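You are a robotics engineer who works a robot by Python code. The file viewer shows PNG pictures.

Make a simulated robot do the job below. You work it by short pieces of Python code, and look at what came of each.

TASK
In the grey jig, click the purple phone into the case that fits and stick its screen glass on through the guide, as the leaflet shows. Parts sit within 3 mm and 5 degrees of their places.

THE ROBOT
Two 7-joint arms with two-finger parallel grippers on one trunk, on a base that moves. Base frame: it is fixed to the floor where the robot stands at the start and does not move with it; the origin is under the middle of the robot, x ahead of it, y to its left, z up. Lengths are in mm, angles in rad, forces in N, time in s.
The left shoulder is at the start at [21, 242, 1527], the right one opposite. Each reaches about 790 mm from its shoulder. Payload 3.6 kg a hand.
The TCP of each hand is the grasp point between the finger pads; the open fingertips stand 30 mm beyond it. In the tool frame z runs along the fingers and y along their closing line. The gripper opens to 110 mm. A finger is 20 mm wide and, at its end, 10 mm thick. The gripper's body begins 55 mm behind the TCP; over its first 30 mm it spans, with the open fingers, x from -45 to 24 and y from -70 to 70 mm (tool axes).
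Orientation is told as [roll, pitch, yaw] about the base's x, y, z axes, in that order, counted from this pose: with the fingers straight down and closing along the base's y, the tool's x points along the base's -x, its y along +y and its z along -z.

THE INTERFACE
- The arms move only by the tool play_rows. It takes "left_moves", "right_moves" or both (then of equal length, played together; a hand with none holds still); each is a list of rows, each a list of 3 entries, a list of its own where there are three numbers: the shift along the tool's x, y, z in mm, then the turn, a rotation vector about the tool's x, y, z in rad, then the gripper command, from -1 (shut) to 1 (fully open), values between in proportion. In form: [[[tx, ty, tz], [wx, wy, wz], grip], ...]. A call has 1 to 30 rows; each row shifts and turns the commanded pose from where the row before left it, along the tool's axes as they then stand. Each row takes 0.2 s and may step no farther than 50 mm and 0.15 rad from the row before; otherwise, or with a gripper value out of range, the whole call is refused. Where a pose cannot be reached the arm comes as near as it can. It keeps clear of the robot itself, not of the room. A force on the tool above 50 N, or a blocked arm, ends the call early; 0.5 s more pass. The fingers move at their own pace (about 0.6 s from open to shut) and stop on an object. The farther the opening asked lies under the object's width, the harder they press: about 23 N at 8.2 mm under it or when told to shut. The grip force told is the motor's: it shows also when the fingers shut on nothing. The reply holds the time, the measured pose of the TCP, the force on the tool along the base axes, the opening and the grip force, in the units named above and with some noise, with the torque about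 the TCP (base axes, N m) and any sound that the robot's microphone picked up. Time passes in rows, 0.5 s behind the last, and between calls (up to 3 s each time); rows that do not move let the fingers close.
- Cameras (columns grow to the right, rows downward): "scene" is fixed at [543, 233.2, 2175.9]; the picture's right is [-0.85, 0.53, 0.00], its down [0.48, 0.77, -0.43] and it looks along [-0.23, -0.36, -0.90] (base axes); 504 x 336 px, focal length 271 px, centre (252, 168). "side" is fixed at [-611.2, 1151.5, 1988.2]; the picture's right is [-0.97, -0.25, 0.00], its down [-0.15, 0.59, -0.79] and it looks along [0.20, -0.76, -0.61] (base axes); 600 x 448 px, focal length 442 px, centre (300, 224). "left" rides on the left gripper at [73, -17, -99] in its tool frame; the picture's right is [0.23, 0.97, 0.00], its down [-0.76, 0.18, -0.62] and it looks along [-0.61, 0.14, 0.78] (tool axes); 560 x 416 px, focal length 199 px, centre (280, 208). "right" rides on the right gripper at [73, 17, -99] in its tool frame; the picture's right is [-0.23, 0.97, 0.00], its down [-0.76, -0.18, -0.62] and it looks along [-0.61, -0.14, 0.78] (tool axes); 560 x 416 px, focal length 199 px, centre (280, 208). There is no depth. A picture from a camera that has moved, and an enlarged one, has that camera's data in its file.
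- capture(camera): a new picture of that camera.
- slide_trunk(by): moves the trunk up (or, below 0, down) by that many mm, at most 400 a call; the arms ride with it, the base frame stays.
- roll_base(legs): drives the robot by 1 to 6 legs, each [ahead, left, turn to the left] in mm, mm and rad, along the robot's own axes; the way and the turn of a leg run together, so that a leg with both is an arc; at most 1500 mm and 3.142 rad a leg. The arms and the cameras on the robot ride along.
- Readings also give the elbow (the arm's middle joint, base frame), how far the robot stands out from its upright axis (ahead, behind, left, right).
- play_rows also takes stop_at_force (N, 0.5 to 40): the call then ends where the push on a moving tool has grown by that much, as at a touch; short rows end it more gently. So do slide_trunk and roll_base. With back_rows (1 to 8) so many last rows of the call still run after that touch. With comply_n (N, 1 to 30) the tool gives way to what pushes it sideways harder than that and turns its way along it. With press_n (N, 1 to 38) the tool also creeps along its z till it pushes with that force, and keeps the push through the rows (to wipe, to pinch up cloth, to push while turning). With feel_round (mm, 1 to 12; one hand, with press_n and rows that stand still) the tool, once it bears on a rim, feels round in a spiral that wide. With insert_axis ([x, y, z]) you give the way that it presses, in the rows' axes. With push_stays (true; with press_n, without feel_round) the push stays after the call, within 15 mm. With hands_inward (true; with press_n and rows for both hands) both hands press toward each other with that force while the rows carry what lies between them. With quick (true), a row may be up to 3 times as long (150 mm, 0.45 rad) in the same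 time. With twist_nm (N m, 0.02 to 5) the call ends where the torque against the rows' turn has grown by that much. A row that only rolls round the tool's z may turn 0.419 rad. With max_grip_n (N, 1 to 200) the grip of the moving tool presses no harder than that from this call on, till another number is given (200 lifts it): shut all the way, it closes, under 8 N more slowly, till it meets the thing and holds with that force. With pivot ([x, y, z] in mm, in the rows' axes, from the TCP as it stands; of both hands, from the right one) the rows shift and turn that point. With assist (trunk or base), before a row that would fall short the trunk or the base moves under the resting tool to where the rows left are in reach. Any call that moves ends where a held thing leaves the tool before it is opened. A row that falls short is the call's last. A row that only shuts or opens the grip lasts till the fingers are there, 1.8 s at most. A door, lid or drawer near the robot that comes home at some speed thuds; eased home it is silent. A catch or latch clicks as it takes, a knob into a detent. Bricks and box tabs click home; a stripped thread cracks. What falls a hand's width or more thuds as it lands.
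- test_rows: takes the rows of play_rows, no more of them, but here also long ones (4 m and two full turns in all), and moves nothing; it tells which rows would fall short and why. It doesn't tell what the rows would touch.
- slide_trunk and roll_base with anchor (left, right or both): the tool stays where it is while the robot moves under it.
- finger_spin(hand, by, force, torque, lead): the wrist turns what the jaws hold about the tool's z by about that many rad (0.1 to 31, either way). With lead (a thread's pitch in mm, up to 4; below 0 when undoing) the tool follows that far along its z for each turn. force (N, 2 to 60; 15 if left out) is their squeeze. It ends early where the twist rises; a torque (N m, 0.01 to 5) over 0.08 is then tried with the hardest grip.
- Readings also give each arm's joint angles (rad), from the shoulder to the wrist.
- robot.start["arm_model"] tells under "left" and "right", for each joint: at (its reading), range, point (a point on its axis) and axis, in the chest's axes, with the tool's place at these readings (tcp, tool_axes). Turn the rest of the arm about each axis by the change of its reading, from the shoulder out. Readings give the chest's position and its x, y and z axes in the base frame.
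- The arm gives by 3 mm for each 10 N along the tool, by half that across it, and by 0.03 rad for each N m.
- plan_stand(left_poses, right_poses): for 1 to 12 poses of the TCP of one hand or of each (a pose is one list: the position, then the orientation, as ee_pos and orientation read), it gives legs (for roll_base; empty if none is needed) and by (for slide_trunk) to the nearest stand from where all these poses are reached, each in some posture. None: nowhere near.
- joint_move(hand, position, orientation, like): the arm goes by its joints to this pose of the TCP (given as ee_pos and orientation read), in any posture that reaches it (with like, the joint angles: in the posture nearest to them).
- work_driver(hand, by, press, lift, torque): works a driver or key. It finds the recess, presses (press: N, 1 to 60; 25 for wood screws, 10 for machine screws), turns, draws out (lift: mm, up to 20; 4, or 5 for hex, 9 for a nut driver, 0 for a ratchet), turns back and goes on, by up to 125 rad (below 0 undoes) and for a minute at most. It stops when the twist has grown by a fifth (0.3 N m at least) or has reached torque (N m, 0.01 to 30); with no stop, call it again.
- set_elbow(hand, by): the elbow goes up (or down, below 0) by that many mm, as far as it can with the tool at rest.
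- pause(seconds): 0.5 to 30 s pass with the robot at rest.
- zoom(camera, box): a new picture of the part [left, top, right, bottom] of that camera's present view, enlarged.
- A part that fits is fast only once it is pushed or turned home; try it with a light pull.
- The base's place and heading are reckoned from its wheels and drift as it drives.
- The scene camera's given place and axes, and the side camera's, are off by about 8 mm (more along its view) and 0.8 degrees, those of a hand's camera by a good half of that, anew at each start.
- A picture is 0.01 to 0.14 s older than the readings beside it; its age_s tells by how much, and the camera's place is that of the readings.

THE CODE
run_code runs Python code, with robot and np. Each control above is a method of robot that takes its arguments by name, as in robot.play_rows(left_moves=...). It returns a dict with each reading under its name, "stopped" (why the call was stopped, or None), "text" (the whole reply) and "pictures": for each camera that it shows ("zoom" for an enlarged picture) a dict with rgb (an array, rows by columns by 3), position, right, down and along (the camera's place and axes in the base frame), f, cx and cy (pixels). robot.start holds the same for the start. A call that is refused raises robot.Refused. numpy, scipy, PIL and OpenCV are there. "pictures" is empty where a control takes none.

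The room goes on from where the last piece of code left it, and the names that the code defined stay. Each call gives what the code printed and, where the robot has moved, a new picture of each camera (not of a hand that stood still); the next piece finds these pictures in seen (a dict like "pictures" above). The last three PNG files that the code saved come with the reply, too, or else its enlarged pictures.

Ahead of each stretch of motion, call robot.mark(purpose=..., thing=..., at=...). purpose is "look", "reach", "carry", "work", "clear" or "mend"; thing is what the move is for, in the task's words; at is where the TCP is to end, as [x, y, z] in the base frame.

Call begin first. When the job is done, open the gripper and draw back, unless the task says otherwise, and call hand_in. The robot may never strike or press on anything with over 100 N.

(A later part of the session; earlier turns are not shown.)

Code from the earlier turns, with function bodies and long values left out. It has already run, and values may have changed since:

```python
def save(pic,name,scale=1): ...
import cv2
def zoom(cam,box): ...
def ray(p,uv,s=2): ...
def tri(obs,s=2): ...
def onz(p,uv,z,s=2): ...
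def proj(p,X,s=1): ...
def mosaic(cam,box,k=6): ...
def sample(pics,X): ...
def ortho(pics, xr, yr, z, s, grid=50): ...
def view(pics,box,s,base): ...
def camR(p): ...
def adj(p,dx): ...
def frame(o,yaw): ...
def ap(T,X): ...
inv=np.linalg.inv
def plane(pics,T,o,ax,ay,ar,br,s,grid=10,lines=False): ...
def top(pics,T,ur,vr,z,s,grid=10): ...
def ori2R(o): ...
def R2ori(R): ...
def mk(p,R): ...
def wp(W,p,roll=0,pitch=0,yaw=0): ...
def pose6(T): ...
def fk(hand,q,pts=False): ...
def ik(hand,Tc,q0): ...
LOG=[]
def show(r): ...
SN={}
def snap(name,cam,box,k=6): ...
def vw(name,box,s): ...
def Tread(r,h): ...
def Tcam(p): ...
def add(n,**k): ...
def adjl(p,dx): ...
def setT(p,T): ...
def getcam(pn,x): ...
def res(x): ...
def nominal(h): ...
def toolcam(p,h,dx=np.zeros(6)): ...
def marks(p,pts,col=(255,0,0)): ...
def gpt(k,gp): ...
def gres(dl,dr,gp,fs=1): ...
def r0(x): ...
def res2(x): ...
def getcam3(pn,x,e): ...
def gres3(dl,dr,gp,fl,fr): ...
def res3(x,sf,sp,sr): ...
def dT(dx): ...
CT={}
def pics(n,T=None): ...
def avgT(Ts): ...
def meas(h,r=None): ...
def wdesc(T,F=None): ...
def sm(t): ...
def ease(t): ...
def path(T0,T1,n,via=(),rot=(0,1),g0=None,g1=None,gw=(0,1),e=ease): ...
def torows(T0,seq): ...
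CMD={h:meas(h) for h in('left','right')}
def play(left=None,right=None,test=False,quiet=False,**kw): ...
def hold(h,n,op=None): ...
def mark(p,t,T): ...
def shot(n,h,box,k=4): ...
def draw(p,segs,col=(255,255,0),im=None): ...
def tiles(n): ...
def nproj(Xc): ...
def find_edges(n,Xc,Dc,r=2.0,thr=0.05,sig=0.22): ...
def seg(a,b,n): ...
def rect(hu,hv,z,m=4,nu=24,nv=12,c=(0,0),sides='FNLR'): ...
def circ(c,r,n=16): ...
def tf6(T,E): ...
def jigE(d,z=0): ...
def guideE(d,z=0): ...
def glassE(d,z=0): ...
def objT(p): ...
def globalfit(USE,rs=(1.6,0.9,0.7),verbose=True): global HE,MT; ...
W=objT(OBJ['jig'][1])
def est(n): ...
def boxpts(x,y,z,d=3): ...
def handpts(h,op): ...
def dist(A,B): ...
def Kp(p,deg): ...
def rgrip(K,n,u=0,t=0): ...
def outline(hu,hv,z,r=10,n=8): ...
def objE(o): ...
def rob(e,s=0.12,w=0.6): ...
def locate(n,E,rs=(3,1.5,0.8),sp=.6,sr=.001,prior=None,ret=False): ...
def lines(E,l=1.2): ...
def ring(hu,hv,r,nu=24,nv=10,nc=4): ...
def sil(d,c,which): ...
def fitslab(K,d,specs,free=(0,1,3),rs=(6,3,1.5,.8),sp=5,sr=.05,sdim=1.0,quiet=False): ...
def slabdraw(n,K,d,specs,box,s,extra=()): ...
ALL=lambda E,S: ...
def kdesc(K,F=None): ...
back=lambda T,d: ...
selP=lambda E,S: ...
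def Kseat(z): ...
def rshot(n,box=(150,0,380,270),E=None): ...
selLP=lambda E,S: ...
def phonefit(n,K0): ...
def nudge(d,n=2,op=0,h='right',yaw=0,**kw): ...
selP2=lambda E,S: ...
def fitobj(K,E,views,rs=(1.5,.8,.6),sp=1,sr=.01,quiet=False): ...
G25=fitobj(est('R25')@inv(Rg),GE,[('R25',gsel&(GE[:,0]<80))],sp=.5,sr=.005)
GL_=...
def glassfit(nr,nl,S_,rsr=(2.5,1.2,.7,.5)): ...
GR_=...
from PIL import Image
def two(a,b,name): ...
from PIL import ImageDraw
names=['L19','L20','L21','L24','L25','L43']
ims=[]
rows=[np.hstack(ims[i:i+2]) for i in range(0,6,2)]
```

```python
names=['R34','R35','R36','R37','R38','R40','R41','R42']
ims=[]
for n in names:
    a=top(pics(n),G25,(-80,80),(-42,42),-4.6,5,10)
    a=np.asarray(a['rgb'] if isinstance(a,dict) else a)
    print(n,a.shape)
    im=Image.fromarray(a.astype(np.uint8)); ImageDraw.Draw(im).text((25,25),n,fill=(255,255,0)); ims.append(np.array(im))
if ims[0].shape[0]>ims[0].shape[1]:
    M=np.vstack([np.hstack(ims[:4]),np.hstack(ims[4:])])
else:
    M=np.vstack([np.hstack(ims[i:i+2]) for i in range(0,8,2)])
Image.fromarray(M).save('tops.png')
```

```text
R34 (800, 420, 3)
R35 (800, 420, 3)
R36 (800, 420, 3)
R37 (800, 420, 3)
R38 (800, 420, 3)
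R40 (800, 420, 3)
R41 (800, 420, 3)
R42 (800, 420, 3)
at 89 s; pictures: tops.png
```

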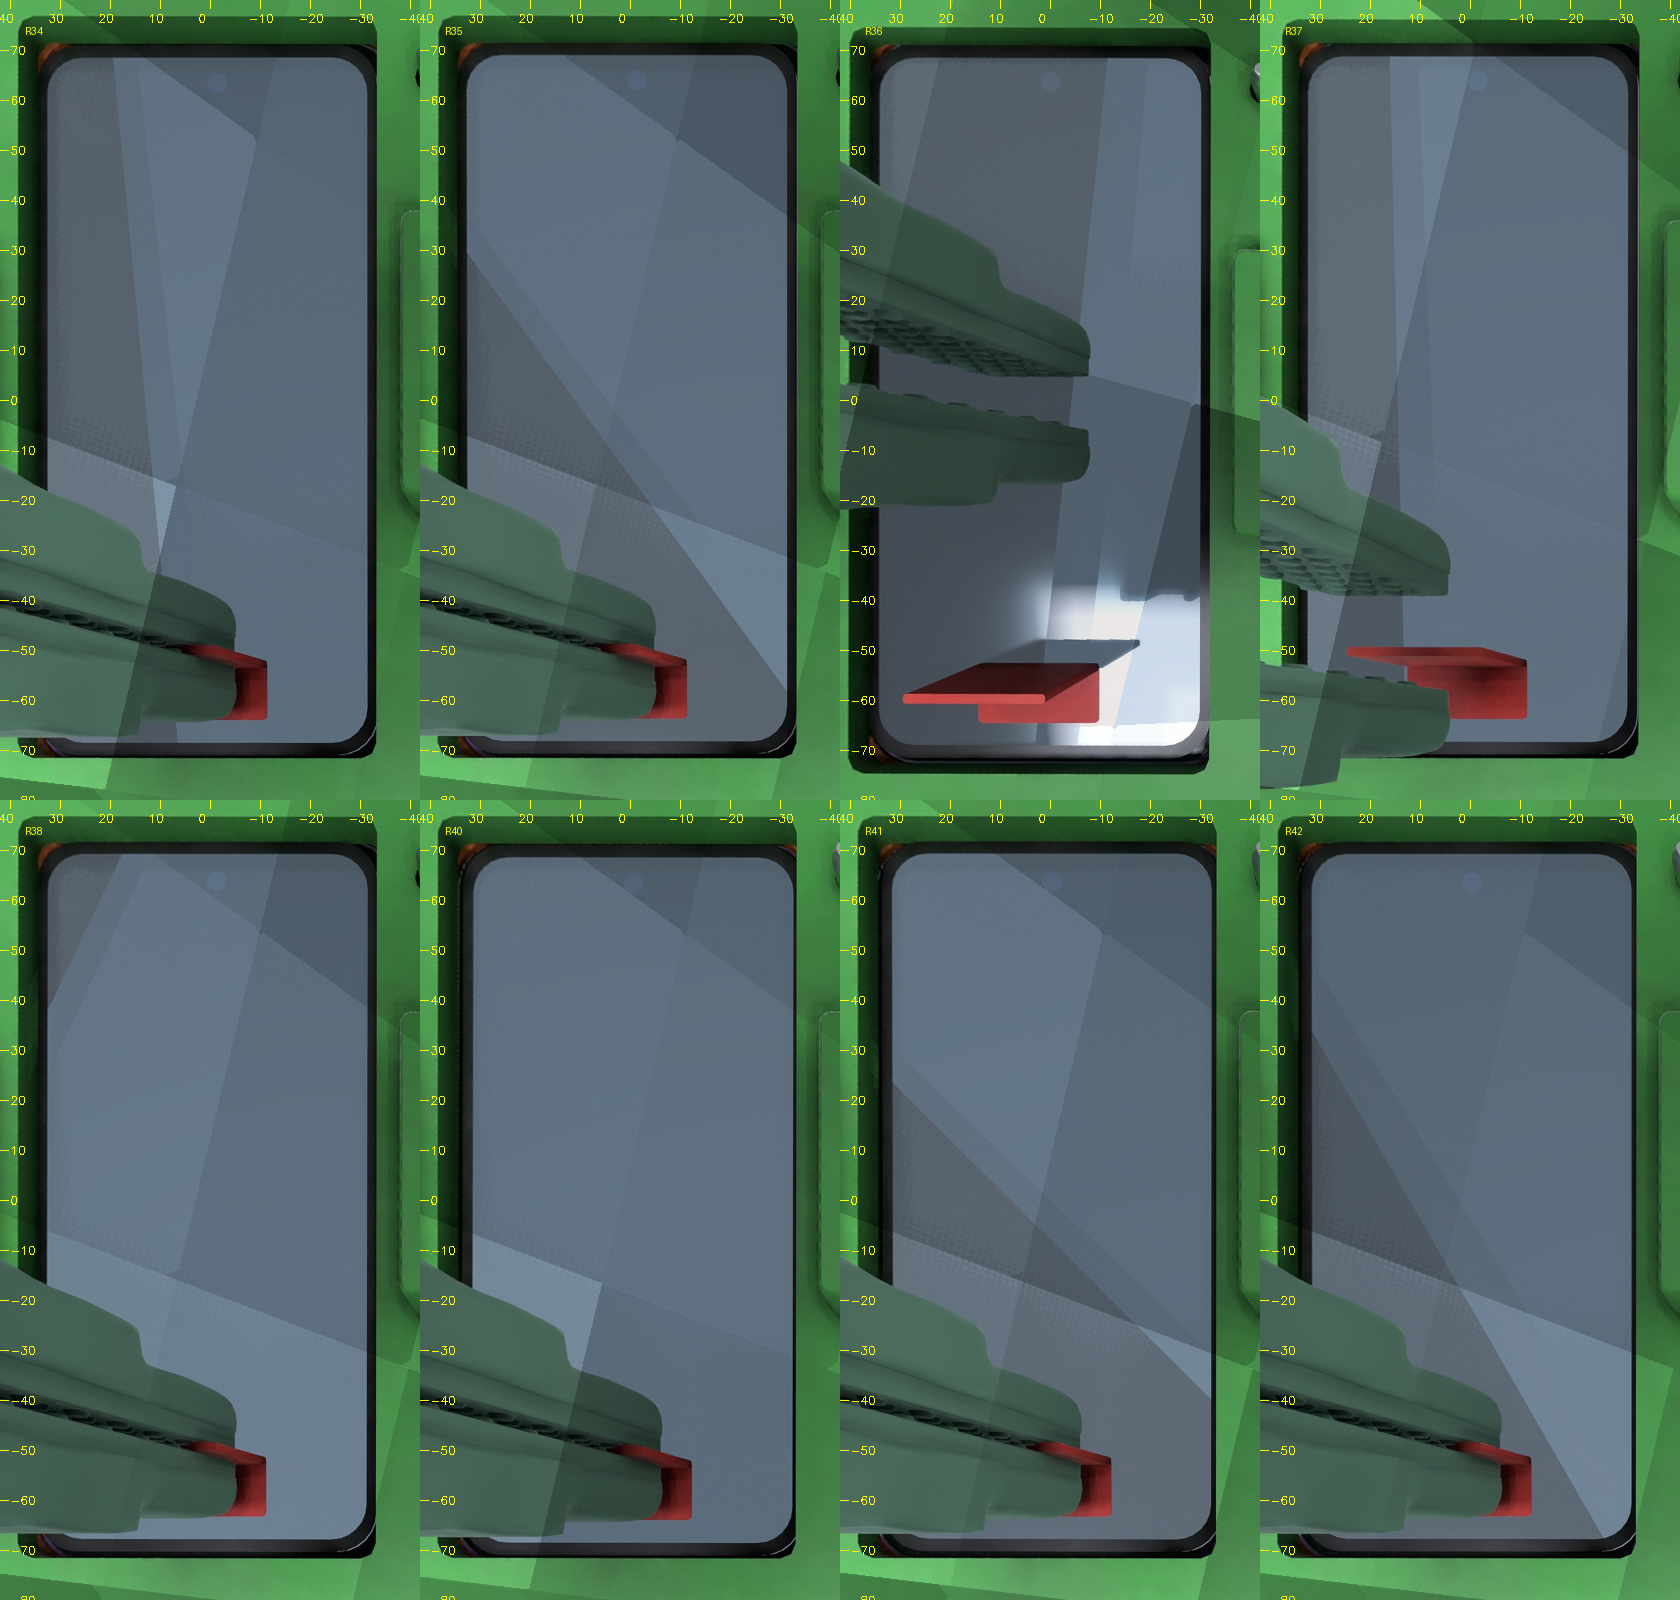

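```python
r=robot.zoom(camera='scene',box=[50,155,160,255])
r2=robot.capture(camera='left'); r3=robot.capture(camera='right')
save(r['pictures']['zoom'],'leaf_scene.png',2)
save(r2['pictures']['left'],'left_now.png',2); save(r3['pictures']['right'],'right_now.png',2)
import os; print([f for f in os.listdir('.') if 'leaf' in f.lower()])
```

```text
['leaf_scene.png']
at 89 s; pictures: leaf_scene.png, left_now.png, right_now.png
```

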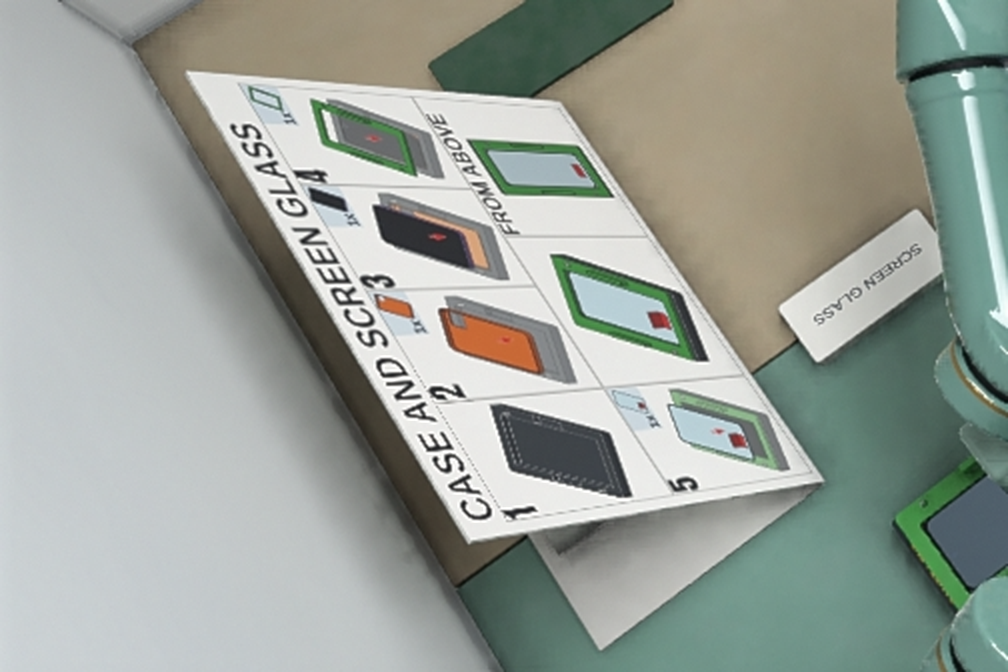

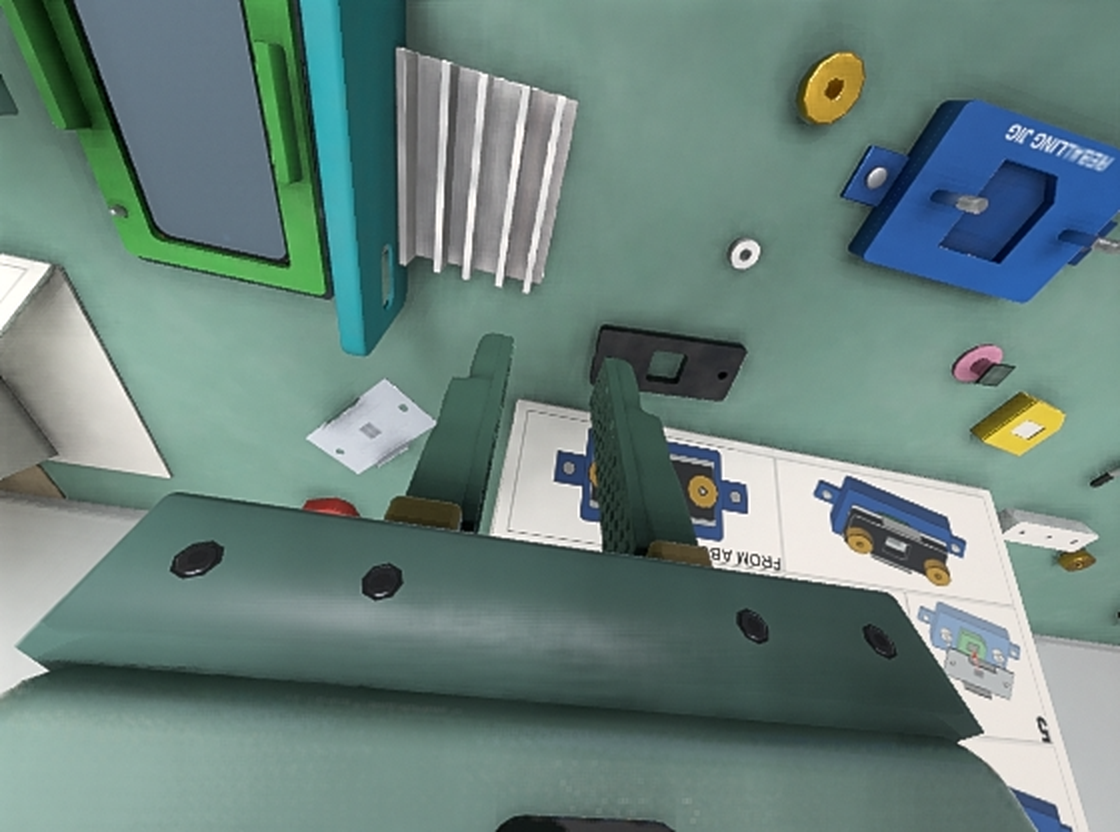

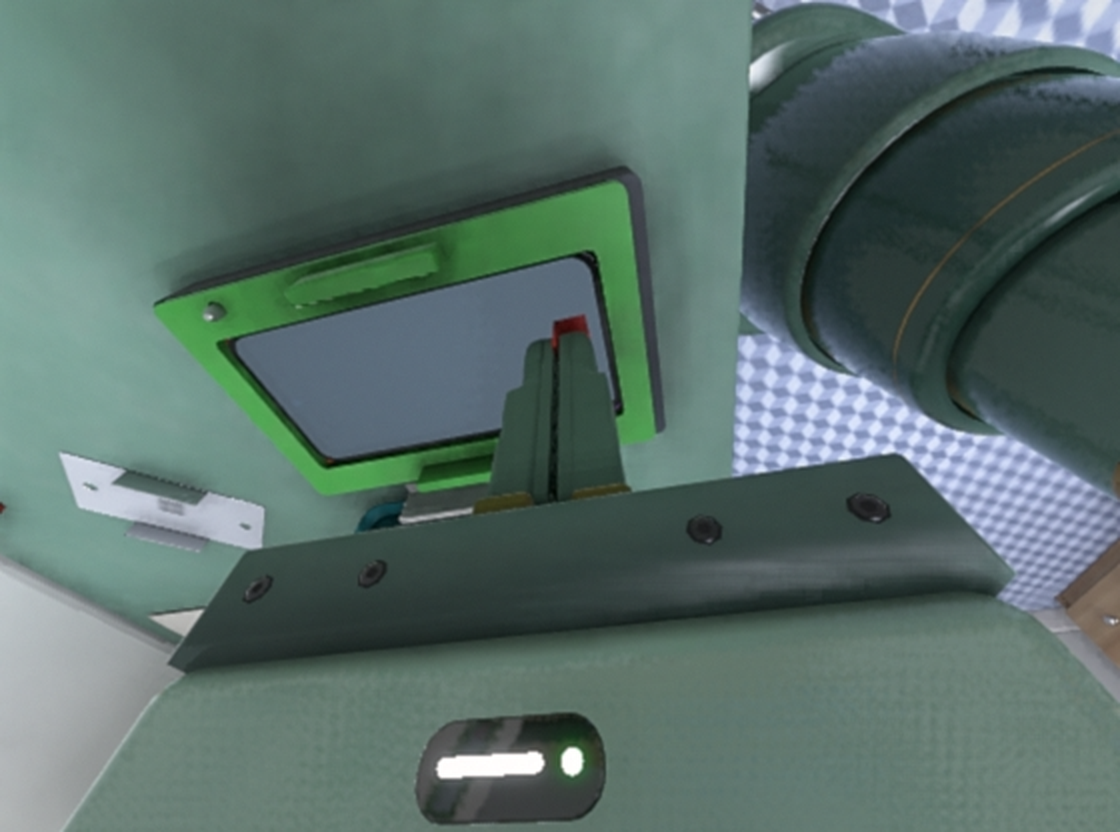

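```python
S43=glassfit('R43','L43',None)
print('---'); S34=glassfit('R34','L34',None)
print('---'); S35=glassfit('R35','L35',None)
print('---'); S41=glassfit('R41','L41',None)
print('---'); S42=glassfit('R42','L42',None)
print('guide in W',kdesc(G25,W))
```

```text
R43 shift [ 0.03 -0.01 -0.02] mrad [-0.15  0.43 -0.54] n 69 inl 69 TCP [-52.62  -0.69 856.09   0.09  -0.03  90.14]
L43 shift [0.39 0.04 0.5 ] mrad [-0.07  0.14 -0.22] n 36 inl 31 TCP [ 39.2  177.09 953.51  -0.4    0.38   0.03]
shift [ 0.08 -0.15  0.29] [-0.1  -0.1  -0.04] sd [0.1  0.15 0.17] [0.16 0.13 0.12] [(24, 24)]
right only: glass in guide [-0.01 -0.69 -2.67  0.22  0.02 -0.09] TCP in glass [-52.81  -0.02  37.95   0.06   0.22  90.02]
shift [ 0.24  0.18 -0.28] [ 0.03 -0.03  0.05] sd [0.09 0.12 0.07] [0.21 0.11 0.11] [(24, 22), (26, 23)]
both: glass in guide [ 0.23 -0.51 -2.95  0.24 -0.01 -0.03]
---
R34 shift [ 0.02 -0.   -0.01] mrad [-0.08  0.51 -0.66] n 69 inl 69 TCP [-52.88   1.39 852.95  -0.01   0.24  90.24]
L34 shift [0.04 0.1  0.7 ] mrad [-0.18  0.27 -0.58] n 54 inl 54 TCP [ 39.55 177.15 953.31  -0.39   0.39   0.05]
shift [ 0.01  0.13 -0.3 ] [-0.01  0.19  0.02] sd [0.11 0.06 0.17] [0.13 0.13 0.06] [(41, 35)]
right only: glass in guide [-0.27  1.59 -6.31  0.03  0.21  0.08] TCP in glass [-52.93  -0.19  38.27  -0.22   0.3   89.96]
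shift [ 0.01 -0.01 -0.02] [-0.07  0.02  0.  ] sd [0.09 0.09 0.25] [0.16 0.2  0.07] [(41, 35), (9, 9)]
both: glass in guide [-0.27  1.58 -6.33 -0.04  0.23  0.09]
---
R35 shift [ 0.02 -0.   -0.01] mrad [-0.09  0.18 -0.38] n 69 inl 69 TCP [-52.63   1.53 852.75  -0.12   0.19  90.19]
L35 shift [0.35 0.29 0.6 ] mrad [-0.13  0.29 -0.5 ] n 54 inl 54 TCP [ 39.24 177.34 953.41  -0.39   0.39   0.05]
shift [-0.43 -0.07  0.19] [0.2  0.09 0.04] sd [0.21 0.07 0.18] [0.13 0.14 0.07] [(39, 39)]
right only: glass in guide [-0.38  1.5  -5.92  0.3   0.01  0.04] TCP in glass [-52.43   0.17  37.87  -0.13   0.52  89.95]
shift [-0.41 -0.09  0.24] [-0.05 -0.14 -0.06] sd [0.08 0.03 0.07] [0.09 0.1  0.06] [(41, 41), (17, 15)]
both: glass in guide [-0.79  1.41 -5.68  0.25 -0.13 -0.02]
---
R41 shift [ 0.04 -0.02 -0.02] mrad [-0.24  0.19 -0.62] n 69 inl 69 TCP [-52.26  -0.09 853.38  -0.21   0.03  90.14]
L41 shift [1.07 0.66 0.56] mrad [-0.08  0.3  -0.18] n 53 inl 53 TCP [ 38.52 177.71 953.45  -0.4    0.39   0.03]
shift [-0.01  0.1  -0.07] [0.03 0.02 0.05] sd [0.1  0.17 0.18] [0.16 0.13 0.13] [(16, 16)]
right only: glass in guide [ 0.46  0.13 -5.46  0.28 -0.15  0.01] TCP in glass [-52.8   -0.11  38.19  -0.06   0.34  89.94]
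shift [ 0.77  0.3  -0.47] [ 0.16 -0.23 -0.13] sd [0.09 0.13 0.07] [0.24 0.12 0.1 ] [(16, 13), (25, 25)]
both: glass in guide [ 1.23  0.43 -5.93  0.44 -0.38 -0.13]
---
R42 shift [ 0.04 -0.    0.  ] mrad [-0.06  0.19 -0.73] n 69 inl 69 TCP [-52.12  -0.35 853.81  -0.    -0.06  90.19]
L42 shift [0.41 0.78 0.6 ] mrad [-0.13  0.13 -0.21] n 53 inl 53 TCP [ 39.18 177.83 953.41  -0.39   0.38   0.03]
shift [ 0.03  0.12 -0.01] [0.02 0.   0.06] sd [0.1  0.19 0.23] [0.17 0.15 0.13] [(15, 14)]
right only: glass in guide [ 0.49 -0.02 -5.16  0.37  0.04  0.07] TCP in glass [-52.83  -0.12  38.15  -0.04   0.33  89.92]
shift [ 0.41 -0.1   0.14] [-0.06 -0.2  -0.04] sd [0.1  0.14 0.09] [0.22 0.14 0.13] [(23, 22), (21, 20)]
both: glass in guide [ 0.9  -0.12 -5.02  0.31 -0.17  0.03]
guide in W [  0.18   0.29 820.79   0.03   0.     0.2 ]
at 89 s; pictures: none, as the robot has not moved
```

```python
import io,contextlib
from scipy.ndimage import gaussian_filter
def dotpos(n,F=G25,z=-4.3):
    S=SN[n]; P=pics(n)
    uu,vv=np.meshgrid(np.arange(58,69,.05),np.arange(-6,5,.05),indexing='ij')
    X=ap(F,np.c_[uu.ravel(),vv.ravel(),np.full(uu.size,z)]).reshape(uu.shape+(3,))
    # single best tile
    best=None
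    for p in P[1:]:
        uv=proj(p,X[[0,0,-1,-1],[0,-1,0,-1]]); H,Wd=p['rgb'].shape[:2]
        m=min(uv[:,0].min(),Wd-uv[:,0].max(),uv[:,1].min(),H-uv[:,1].max())
        if best is None or m>best[0]: best=(m,p)
    im=sample([best[1]] if best[0]>0 else P,X).astype(float)
    b=np.log(im[...,2]+1)-np.log(im[...,0]+1); b=gaussian_filter(b,2)
    k=np.zeros((121,121)); a_,b_=np.mgrid[-60:61,-60:61]*.05; rr=np.hypot(a_,b_); k[rr<1.9]=1/(rr<1.9).sum(); k[(rr>2.1)&(rr<3)]=-1/((rr>2.1)&(rr<3)).sum()
    c=cv2.filter2D(b,-1,k); c[:60]=c[-60:]=c[:,:60]=c[:,-60:]=-1
    i,j=np.unravel_index(c.argmax(),c.shape)
    return np.array([uu[i,j],vv[i,j],z]),c.max(),best[0]
import cv2
for k in (28,29,30,33,34,35,37,38,39,41,42,43):
    nr,nl='R%d'%k,'L%d'%k
    with contextlib.redirect_stdout(io.StringIO()):
        locate(nr,tf6(G25,GR_),rs=(2.5,1.2,.7,.5),sp=1.5,sr=.001); locate(nr,tf6(G25,GR_),rs=(.7,.5),sp=1.5,sr=.001)
        CT[nl]=CT['L24'].copy(); locate(nl,tf6(G25,GL_),rs=(1.2,.7,.5),sp=.7,sr=.0007)
    a,ca,ma=dotpos(nr); b,cb,mb=dotpos(nl)
    oa=ap(inv(G25),CT[nr][:3,3][None])[0]; ob=ap(inv(G25),CT[nl][:3,3][None])[0]
    A=np.zeros((3,3)); bb=np.zeros(3)
    for o,p_ in ((oa,a),(ob,b)):
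        d=(p_-o)/np.linalg.norm(p_-o); M=np.eye(3)-np.outer(d,d); A+=M; bb+=M@o
    print(k,a[:2],round(ca,3),int(ma),b[:2],round(cb,3),int(mb),'dot',np.linalg.solve(A,bb),'camL',ob)
```

```text
28 [62.85 -1.35] 0.054 88 [63.3 -0.2] 0.055 46 dot [63.71 -0.9  -5.25] camL [-32.38 163.88 221.14]
29 [62.85 -1.85] 0.048 -26 [63.3 -0.2] 0.052 47 dot [63.94 -1.2  -5.58] camL [-32.36 163.9  221.13]
30 [62.8 -1.4] 0.049 -29 [63.3 -0.2] 0.05 46 dot [63.72 -0.91 -5.27] camL [-32.38 163.85 221.11]
33 [63.1 -1.6] 0.051 -25 [63.6  -0.45] 0.051 48 dot [64.   -1.13 -5.24] camL [-32.07 163.46 221.08]
34 [63.2 -1.6] 0.074 -5 [63.65 -0.45] 0.073 48 dot [64.07 -1.13 -5.2 ] camL [-32.09 163.4  221.07]
35 [63.55 -1.55] 0.075 -6 [64.  -0.4] 0.076 46 dot [64.42 -1.08 -5.2 ] camL [-32.4  163.61 221.17]
37 [63.5  -1.65] 0.071 -13 [63.85 -0.25] 0.075 48 dot [64.41 -1.12 -5.44] camL [-32.02 163.35 221.09]
38 [63.45 -1.45] 0.072 -17 [63.95 -0.3 ] 0.079 48 dot [64.35 -0.97 -5.22] camL [-32.06 163.41 221.09]
39 [62.95 -1.75] 0.061 -33 [63.45 -0.25] 0.06 45 dot [64.   -1.14 -5.47] camL [-32.48 163.42 220.99]
41 [63.25 -0.5 ] 0.077 -19 [63.8   0.75] 0.071 43 dot [64.23  0.03 -5.29] camL [-33.12 164.   221.22]
42 [63.25 -0.45] 0.074 -19 [63.8   0.75] 0.074 46 dot [64.2   0.06 -5.25] camL [-32.47 164.11 221.16]
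43 [63.  -0.7] 0.06 -25 [63.55 -0.65] 0.057 46 dot [63.42 -0.62 -4.46] camL [-32.46 163.38 221.27]
at 89 s; pictures: none, as the robot has not moved
```

```python
for n in ['R19','R20','R21','R22','R19s','R20s','R21s']: print(n,SN[n]['box'],SN[n]['k'])
ims=[]
for n in ['R20s','R21s']:
    a=vw(n,[165,15,350,255],5)['rgb'].astype(float)
    a=255*(np.clip(a/255,0,1)**0.8)
    ims.append(a.astype(np.uint8))
Image.fromarray(np.hstack(ims)).save('r2021.png')
ims=[]
for n in ['L20','L21']:
    a=vw(n,[110,0,180,150],9)['rgb'].astype(float)
    a=255*(np.clip(a/255,0,1)**0.8)
    ims.append(a.astype(np.uint8))
Image.fromarray(np.hstack(ims)).save('l2021.png')
```

```text
R19 [0, 0, 480, 280] 4
R20 [0, 0, 480, 280] 4
R21 [0, 0, 480, 280] 4
R22 [0, 0, 560, 280] 4
R19s [165, 15, 350, 255] 6
R20s [165, 15, 350, 255] 6
R21s [165, 15, 350, 255] 6
at 89 s; pictures: r2021.png, l2021.png
```

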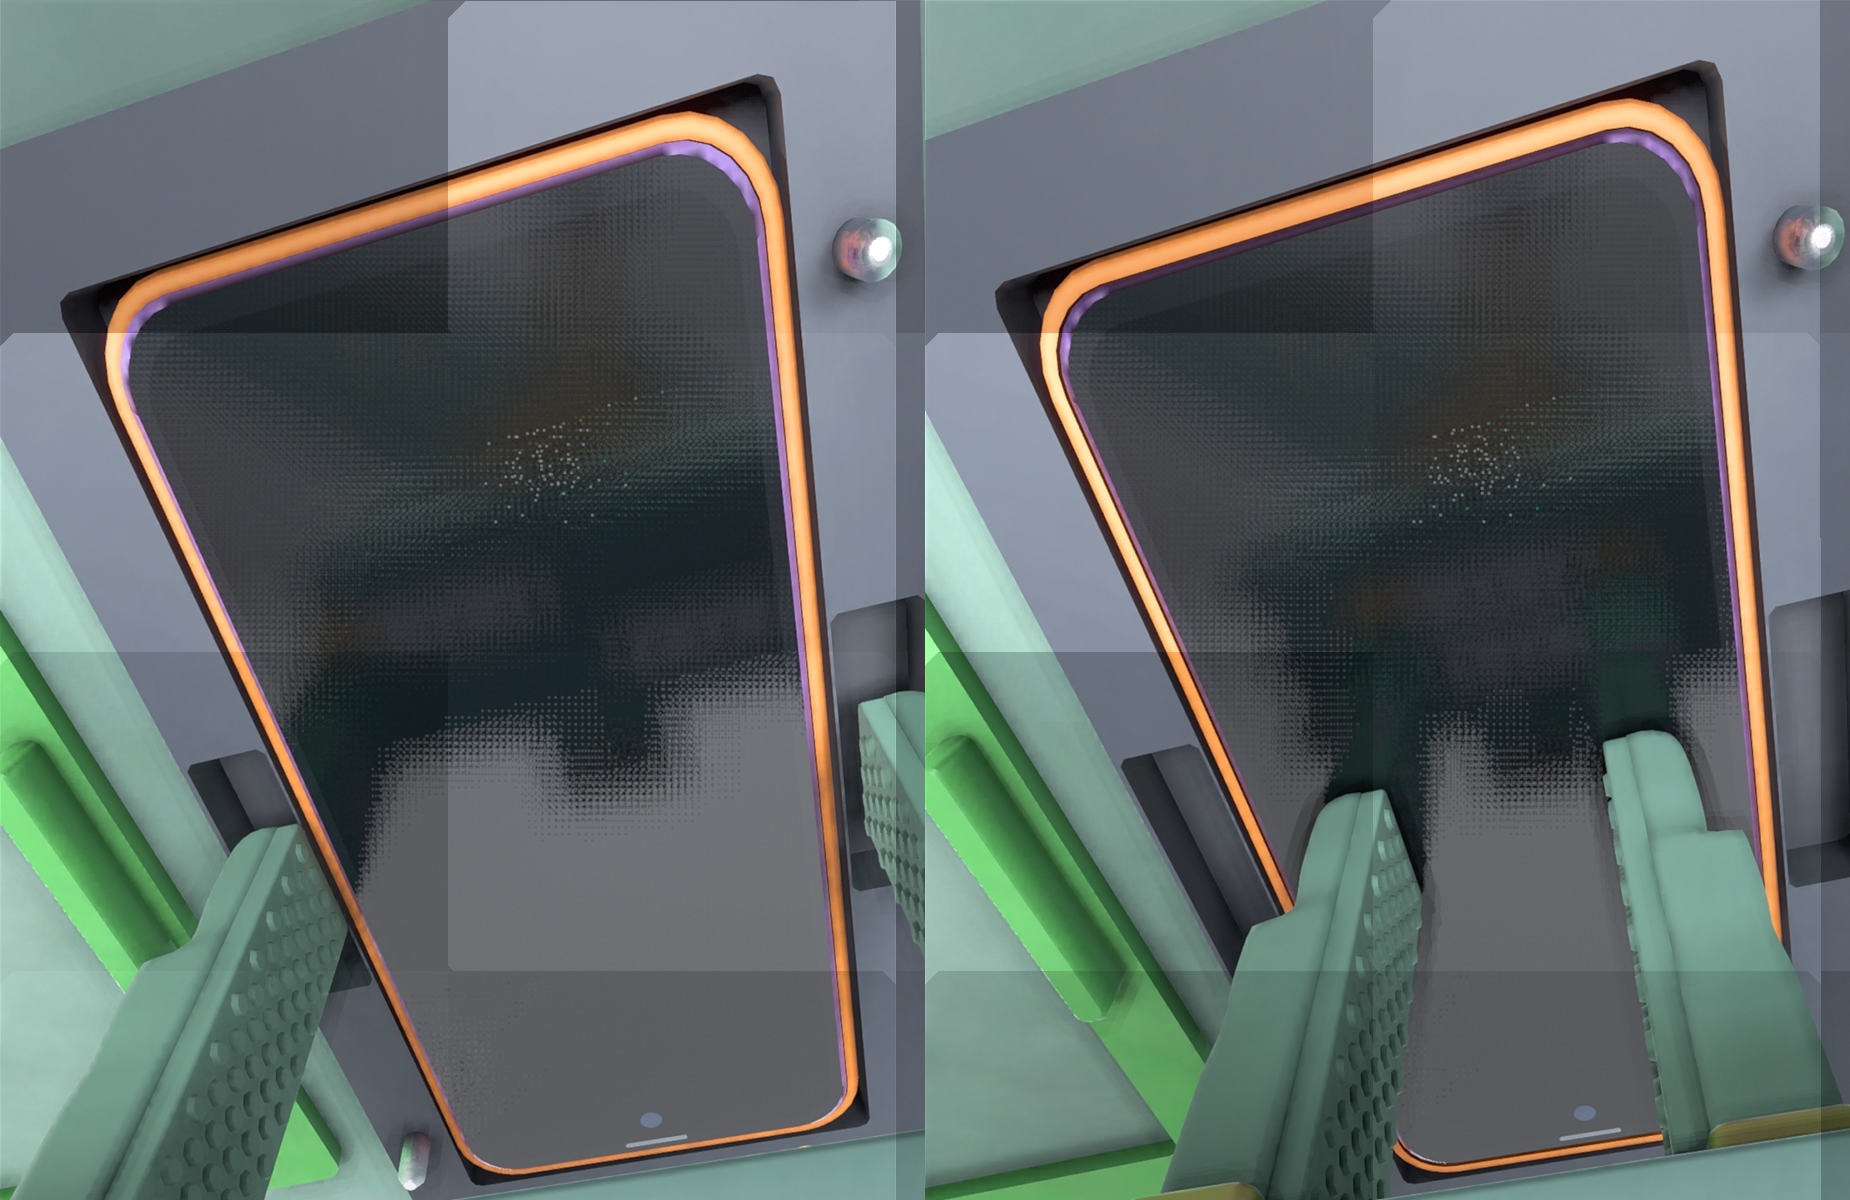

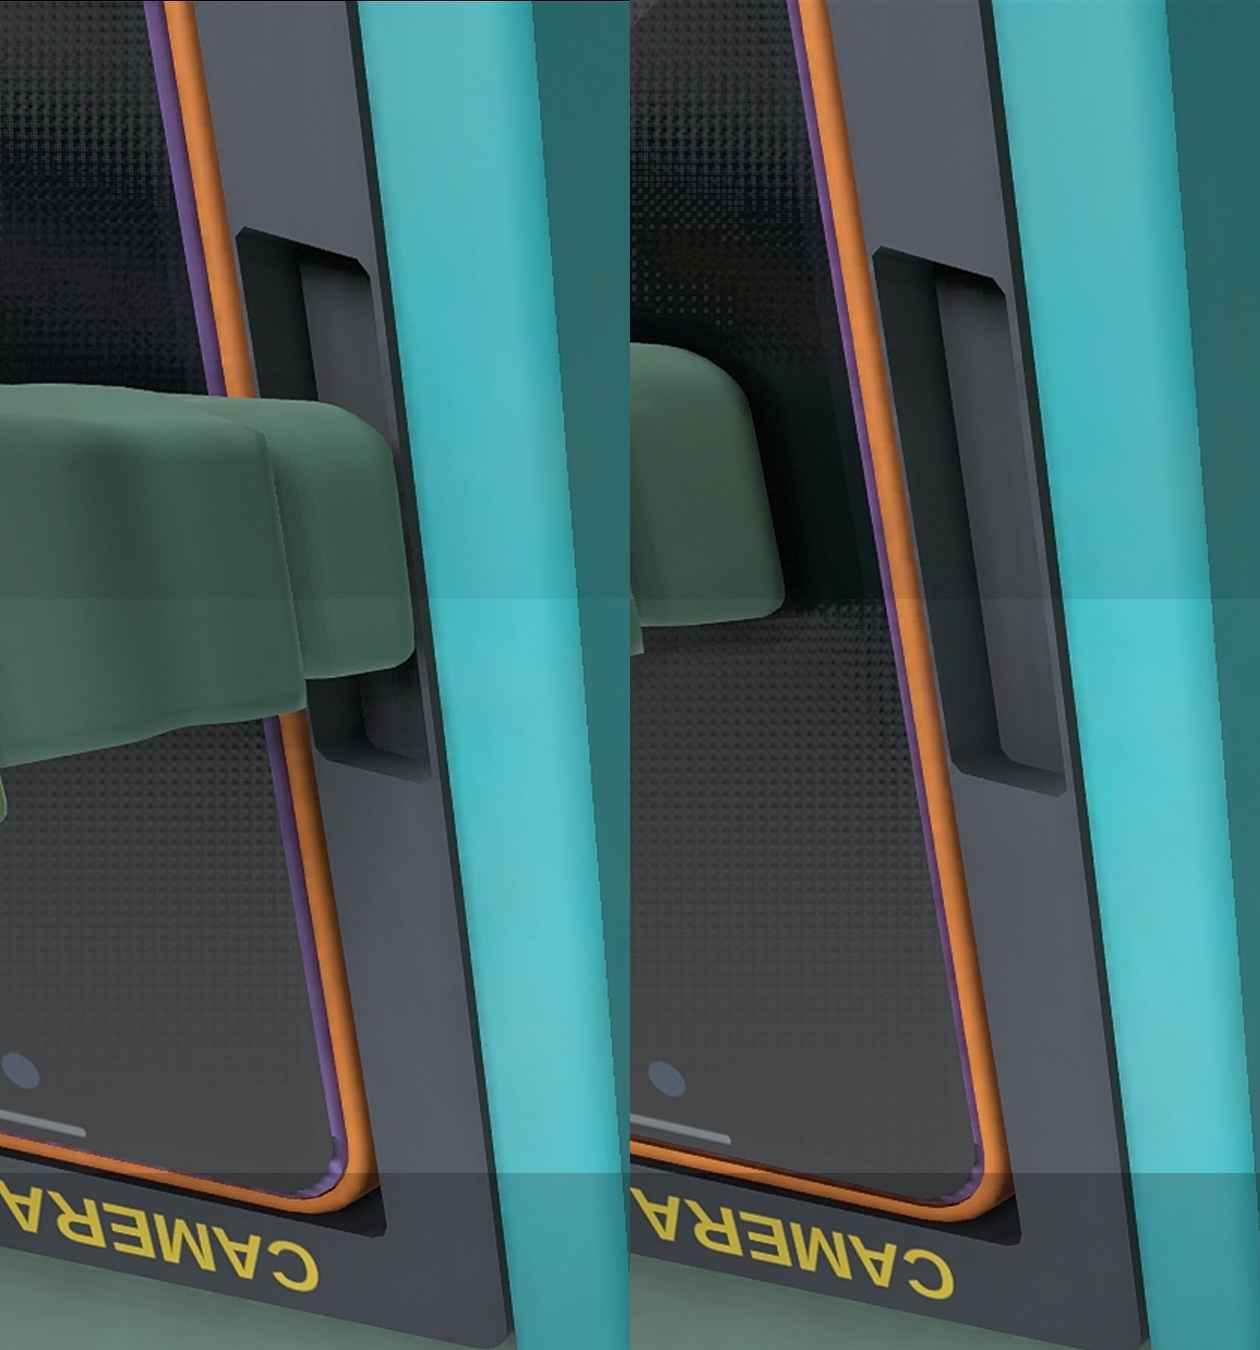

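```python
def keepout(E,wu=71.55,wv=34.58):
    return E[~((np.abs(E[:,0])<wu+1)&(np.abs(E[:,1])<wv+1))]
print('GL_ pts'); print(np.round(GL_[:,:3],1)[::3])
GLo=keepout(GL_); print(len(GLo))
# tops of the left pictures with one fixed camera pose, aligned in 2-D on the guide's own features
def grad(a):
    L=np.log(a.astype(np.float32)+8); g=sum(np.hypot(cv2.Sobel(cv2.GaussianBlur(L[...,c],(0,0),1.2),cv2.CV_32F,1,0),cv2.Sobel(cv2.GaussianBlur(L[...,c],(0,0),1.2),cv2.CV_32F,0,1))**2 for c in range(3)); return np.sqrt(g)
def patch(n,box,s=8):
    return vw(n,box,s)['rgb']
def shift(n0,n1,box,s=8,m=2,chrom=False):
    b0=[box[0],box[1],box[2],box[3]]; b1=[box[0]-m,box[1]-m,box[2]+m,box[3]+m]
    def F(a):
        a=a.astype(np.float32)+4
        return cv2.GaussianBlur(np.log(a[...,2])-np.log(a[...,0]),(0,0),2) if chrom else cv2.GaussianBlur(np.log(a[...,1])-np.log(a[...,2]),(0,0),1.5)
    c=cv2.matchTemplate(F(patch(n1,b1,s)),F(patch(n0,b0,s)),cv2.TM_CCOEFF_NORMED); i,j=np.unravel_index(c.argmax(),c.shape)
    def sub(a,b,c_): return .5*(a-c_)/(a-2*b+c_)
    i=min(max(i,1),c.shape[0]-2); j=min(max(j,1),c.shape[1]-2)
    return np.array([j+sub(*c[i,j-1:j+2])-m*s,i+sub(*c[i-1:i+2,j])-m*s]),c.max()
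for n in ['L29','L34','L35','L36','L37','L38','L39','L41','L42','L43']:
    d,cd=shift('L39',n,[109.5,115.5,117.5,123],chrom=True); g,cg=shift('L39',n,[155,138,166,150]); g2,cg2=shift('L39',n,[60,118,76,130]); 
    print(n,'dot',d,round(cd,2),'guide far-left corner',g,round(cg,2),'far-right corner',g2,round(cg2,2),'dot-guide',d-(g+g2)/2)
Image.fromarray(np.hstack([patch(n,[50,100,175,155],6) for n in('L42','L43')]).astype(np.uint8)).save('chk.png')
```

```text
GL_ pts
[[ 36.9  34.6   0. ]
 [ 48.6  34.6   0. ]
 [ 60.2  34.6   0. ]
 [-33.   34.6   0. ]
 [ 83.  -34.6   0. ]
 [ 83.  -15.7   0. ]
 [ 83.    3.1   0. ]
 [ 83.   22.    0. ]
 [ 83.   40.9   0. ]
 [-16.8  51.    0. ]
 [ -0.8  51.    0. ]
 [ 15.   51.    0. ]
 [ 30.9  51.    0. ]
 [ 46.8  51.    0. ]
 [ 62.8  51.    0. ]
 [ 37.  -51.    0. ]
 [ 49.4 -51.    0. ]
 [ 61.6 -51.    0. ]
 [ 73.9 -51.    0. ]]
44
L29 dot [-2.7  -3.49] 0.97 guide far-left corner [-1.47 -2.23] 1.0 far-right corner [-1.55 -0.32] 1.0 dot-guide [-1.19 -2.21]
L34 dot [-1.52 -4.47] 0.9 guide far-left corner [ 0.26 -2.72] 1.0 far-right corner [-0.79 -3.03] 1.0 dot-guide [-1.25 -1.59]
L35 dot [-1.12  0.75] 0.91 guide far-left corner [-0.79 -1.18] 1.0 far-right corner [-0.71 -1.24] 1.0 dot-guide [-0.37  1.97]
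L36 dot [5.42 6.63] 0.92 guide far-left corner [2.23 2.6 ] 1.0 far-right corner [6.  3.8] 1.0 dot-guide [1.31 3.43]
L37 dot [ 0.24 -3.17] 0.9 guide far-left corner [ 0.47 -3.39] 1.0 far-right corner [-0.87 -3.83] 1.0 dot-guide [0.44 0.44]
L38 dot [ 0.39 -0.36] 0.95 guide far-left corner [ 0.18 -2.89] 1.0 far-right corner [-0.49 -2.88] 1.0 dot-guide [0.55 2.53]
L39 dot [ 0. -0.] 1.0 guide far-left corner [-0.01 -0.01] 1.0 far-right corner [-0.   -0.02] 1.0 dot-guide [0.01 0.02]
L41 dot [6.67 8.31] 0.97 guide far-left corner [-2.67  3.15] 1.0 far-right corner [-0.52  3.91] 1.0 dot-guide [8.27 4.78]
L42 dot [4.44 2.62] 0.97 guide far-left corner [-4.44 -1.59] 1.0 far-right corner [-3.75 -1.39] 1.0 dot-guide [8.54 4.11]
L43 dot [-1.19 -0.79] 0.98 guide far-left corner [-6.99 -2.73] 1.0 far-right corner [-8.55 -3.1 ] 1.0 dot-guide [6.58 2.13]
at 89 s; pictures: chk.png
```

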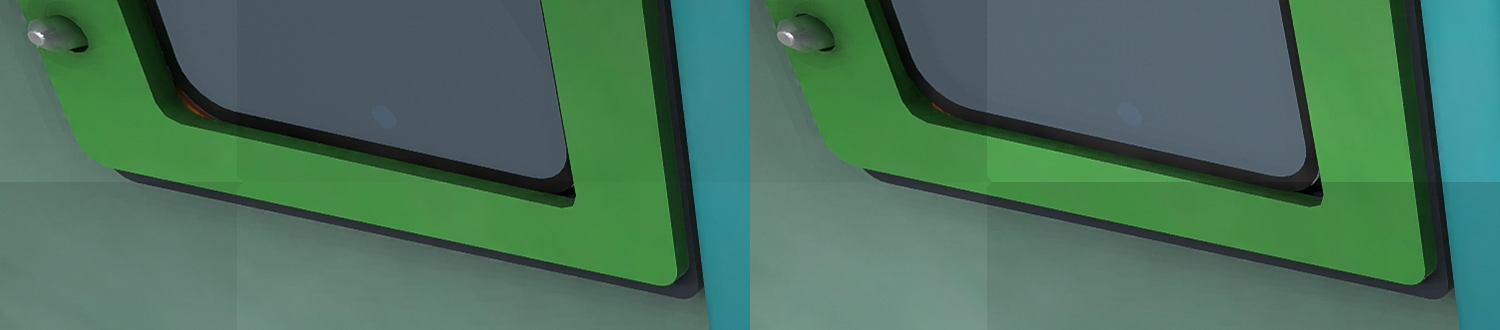

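```python
def shiftL(n0,n1,box,s=8,m=2):
    b1=[box[0]-m,box[1]-m,box[2]+m,box[3]+m]
    F=lambda a: cv2.GaussianBlur(np.log(a.astype(np.float32).mean(2)+4),(0,0),1.5)
    c=cv2.matchTemplate(F(patch(n1,b1,s)),F(patch(n0,box,s)),cv2.TM_CCOEFF_NORMED); i,j=np.unravel_index(c.argmax(),c.shape)
    sub=lambda a,b,c_: .5*(a-c_)/(a-2*b+c_)
    i=min(max(i,1),c.shape[0]-2); j=min(max(j,1),c.shape[1]-2)
    return np.array([j+sub(*c[i,j-1:j+2])-m*s,i+sub(*c[i-1:i+2,j])-m*s]),c.max()
for n in ['L28','L29','L30','L33','L34','L35','L36','L37','L38','L39','L41','L42','L43']:
    d,cd=shift('L39',n,[109.5,115.5,117.5,123],chrom=True); g,cg=shift('L39',n,[155,138,166,150]); g2,cg2=shift('L39',n,[60,118,76,130])
    p,cp=shiftL('L39',n,[55,104.3,58.2,107.7]); j,cj=shiftL('L39',n,[163,147.6,167.5,152]); l,cl=shiftL('L39',n,[22,131,34,140]); t_,ct=shift('L39',n,[168,162,186,178])
    st=(p+j)/2
    print(n,'pin',p,'jig',j,'leaflet',l,'| dot abs',d-st,'guide abs',g-j,g2-p)
```

```text
L28 pin [-0.19 -0.07] jig [-1.07  0.07] leaflet [-0.55 -0.26] | dot abs [-1.87 -3.07] guide abs [-0.11 -2.31] [-1.27  0.36]
L29 pin [-0.5  -0.46] jig [-1.36  0.11] leaflet [-1.11 -0.22] | dot abs [-1.77 -3.31] guide abs [-0.11 -2.34] [-1.05  0.13]
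L30 pin [-0.19  0.01] jig [-1.03  0.15] leaflet [-0.48 -0.12] | dot abs [-1.63 -3.37] guide abs [-0.05 -2.31] [-0.84 -0.  ]
L33 pin [-0.25  0.19] jig [-0.56  0.49] leaflet [-0.3   0.27] | dot abs [-1.54 -3.39] guide abs [ 0.69 -3.34] [-0.6 -3.3]
L34 pin [-0.1   0.09] jig [-0.48  0.28] leaflet [-0.02  0.21] | dot abs [-1.23 -4.65] guide abs [ 0.73 -3.  ] [-0.69 -3.12]
L35 pin [-0.04  2.32] jig [-1.99  2.04] leaflet [0.2  1.59] | dot abs [-0.1  -1.43] guide abs [ 1.2  -3.23] [-0.67 -3.56]
L36 pin [5.9  7.17] jig [0.75 5.25] leaflet [-13.93  10.86] | dot abs [2.1  0.42] guide abs [ 1.48 -2.66] [ 0.1  -3.37]
L37 pin [ 0.29 -0.91] jig [-0.68 -0.11] leaflet [-0.02 -0.39] | dot abs [ 0.43 -2.66] guide abs [ 1.15 -3.28] [-1.17 -2.92]
L38 pin [ 0.46 -0.29] jig [-0.62  0.37] leaflet [0.18 0.03] | dot abs [ 0.47 -0.39] guide abs [ 0.8  -3.26] [-0.96 -2.58]
L39 pin [ 0.14 -0.16] jig [-0.71  0.19] leaflet [-0.01  0.03] | dot abs [ 0.29 -0.02] guide abs [ 0.7 -0.2] [-0.15  0.14]
L41 pin [4.79 6.15] jig [1.07 4.23] leaflet [4.79 4.38] | dot abs [3.74 3.12] guide abs [-3.74 -1.08] [-5.31 -2.24]
L42 pin [ 0.54 -0.62] jig [-1.33 -0.45] leaflet [ 0.52 -0.86] | dot abs [4.84 3.15] guide abs [-3.11 -1.13] [-4.29 -0.78]
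L43 pin [ 0.29 -0.4 ] jig [-1.17  0.03] leaflet [-0.43 -0.33] | dot abs [-0.76 -0.6 ] guide abs [-5.83 -2.77] [-8.84 -2.7 ]
at 89 s; pictures: none, as the robot has not moved
```

```python
T0=CMD['right'].copy()
def off(T,d): 
    Q=T.copy(); Q[:3,3]+=W[:3,:3]@np.array(d,float); return Q
Tt=est('R43')
mark('mend','screen glass (lift clear, lay again)',off(Tt,[0,.6,5]))
seq=[(off(T0,d),0) for d in ([0,.3,3],[0,.5,8],[0,.6,13],[0,.6,14.5],[0,.6,11],[0,.6,7.5],[0,.6,5.5])]
r=play(right=seq)
shot('R44','right',[60,60,350,260],6); shot('L44','left',[0,0,190,170],6)
locate('R44',tf6(G25,GR_),rs=(3,1.5,.7,.5),sp=1.5,sr=.001)
S44=glassfit('R44','L44',None)
a=vw('R44',[60,60,350,260],4)['rgb']; Image.fromarray(a.astype(np.uint8)).save('r44.png')
a=vw('L44',[0,0,190,170],4)['rgb']; Image.fromarray(a.astype(np.uint8)).save('l44.png')
```

```text
t 90.6 stopped: None
right cmd [-53.53   1.44 871.03   0.     0.    90.1 ] meas [-52.71   0.97 863.86   0.23  -0.03  90.01] F [-0.1, 0.0, 0.9] M [-0.03, 0.03, -0.01] open 0.7 grip 22.1
  > right joints allow a turn about the tool's z of: [3.142, -2.967]
R44 shift [ 0.46 -0.53  1.22] mrad [ 0.81  0.52 -2.36] n 69 inl 69 TCP [-52.19   0.51 862.64   0.19  -0.    90.15]
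R44 shift [0.02 0.01 0.05] mrad [ 0.23  0.37 -0.68] n 69 inl 69 TCP [-52.2    0.5  862.59   0.17   0.02  90.19]
L44 shift [0.38 0.17 0.5 ] mrad [-0.07  0.01  0.01] n 46 inl 37 TCP [ 39.21 177.22 953.51  -0.4    0.37   0.02]
shift [ 0.21 -0.06  0.1 ] [-0.23 -0.13 -0.03] sd [0.17 0.07 0.17] [0.12 0.13 0.06] [(44, 42)]
right only: glass in guide [ 0.48  0.6   3.56  0.04  0.08 -0.03] TCP in glass [-52.92  -0.19  38.16   0.09   0.09  90.01]
shift [ 0.15  0.12 -0.32] [ 0.13 -0.09 -0.01] sd [0.09 0.02 0.05] [0.07 0.09 0.04] [(44, 41), (34, 32)]
both: glass in guide [ 0.64  0.72  3.24  0.17 -0.01 -0.04]
at 91 s; pictures: scene, right, side, r44.png, l44.png
```

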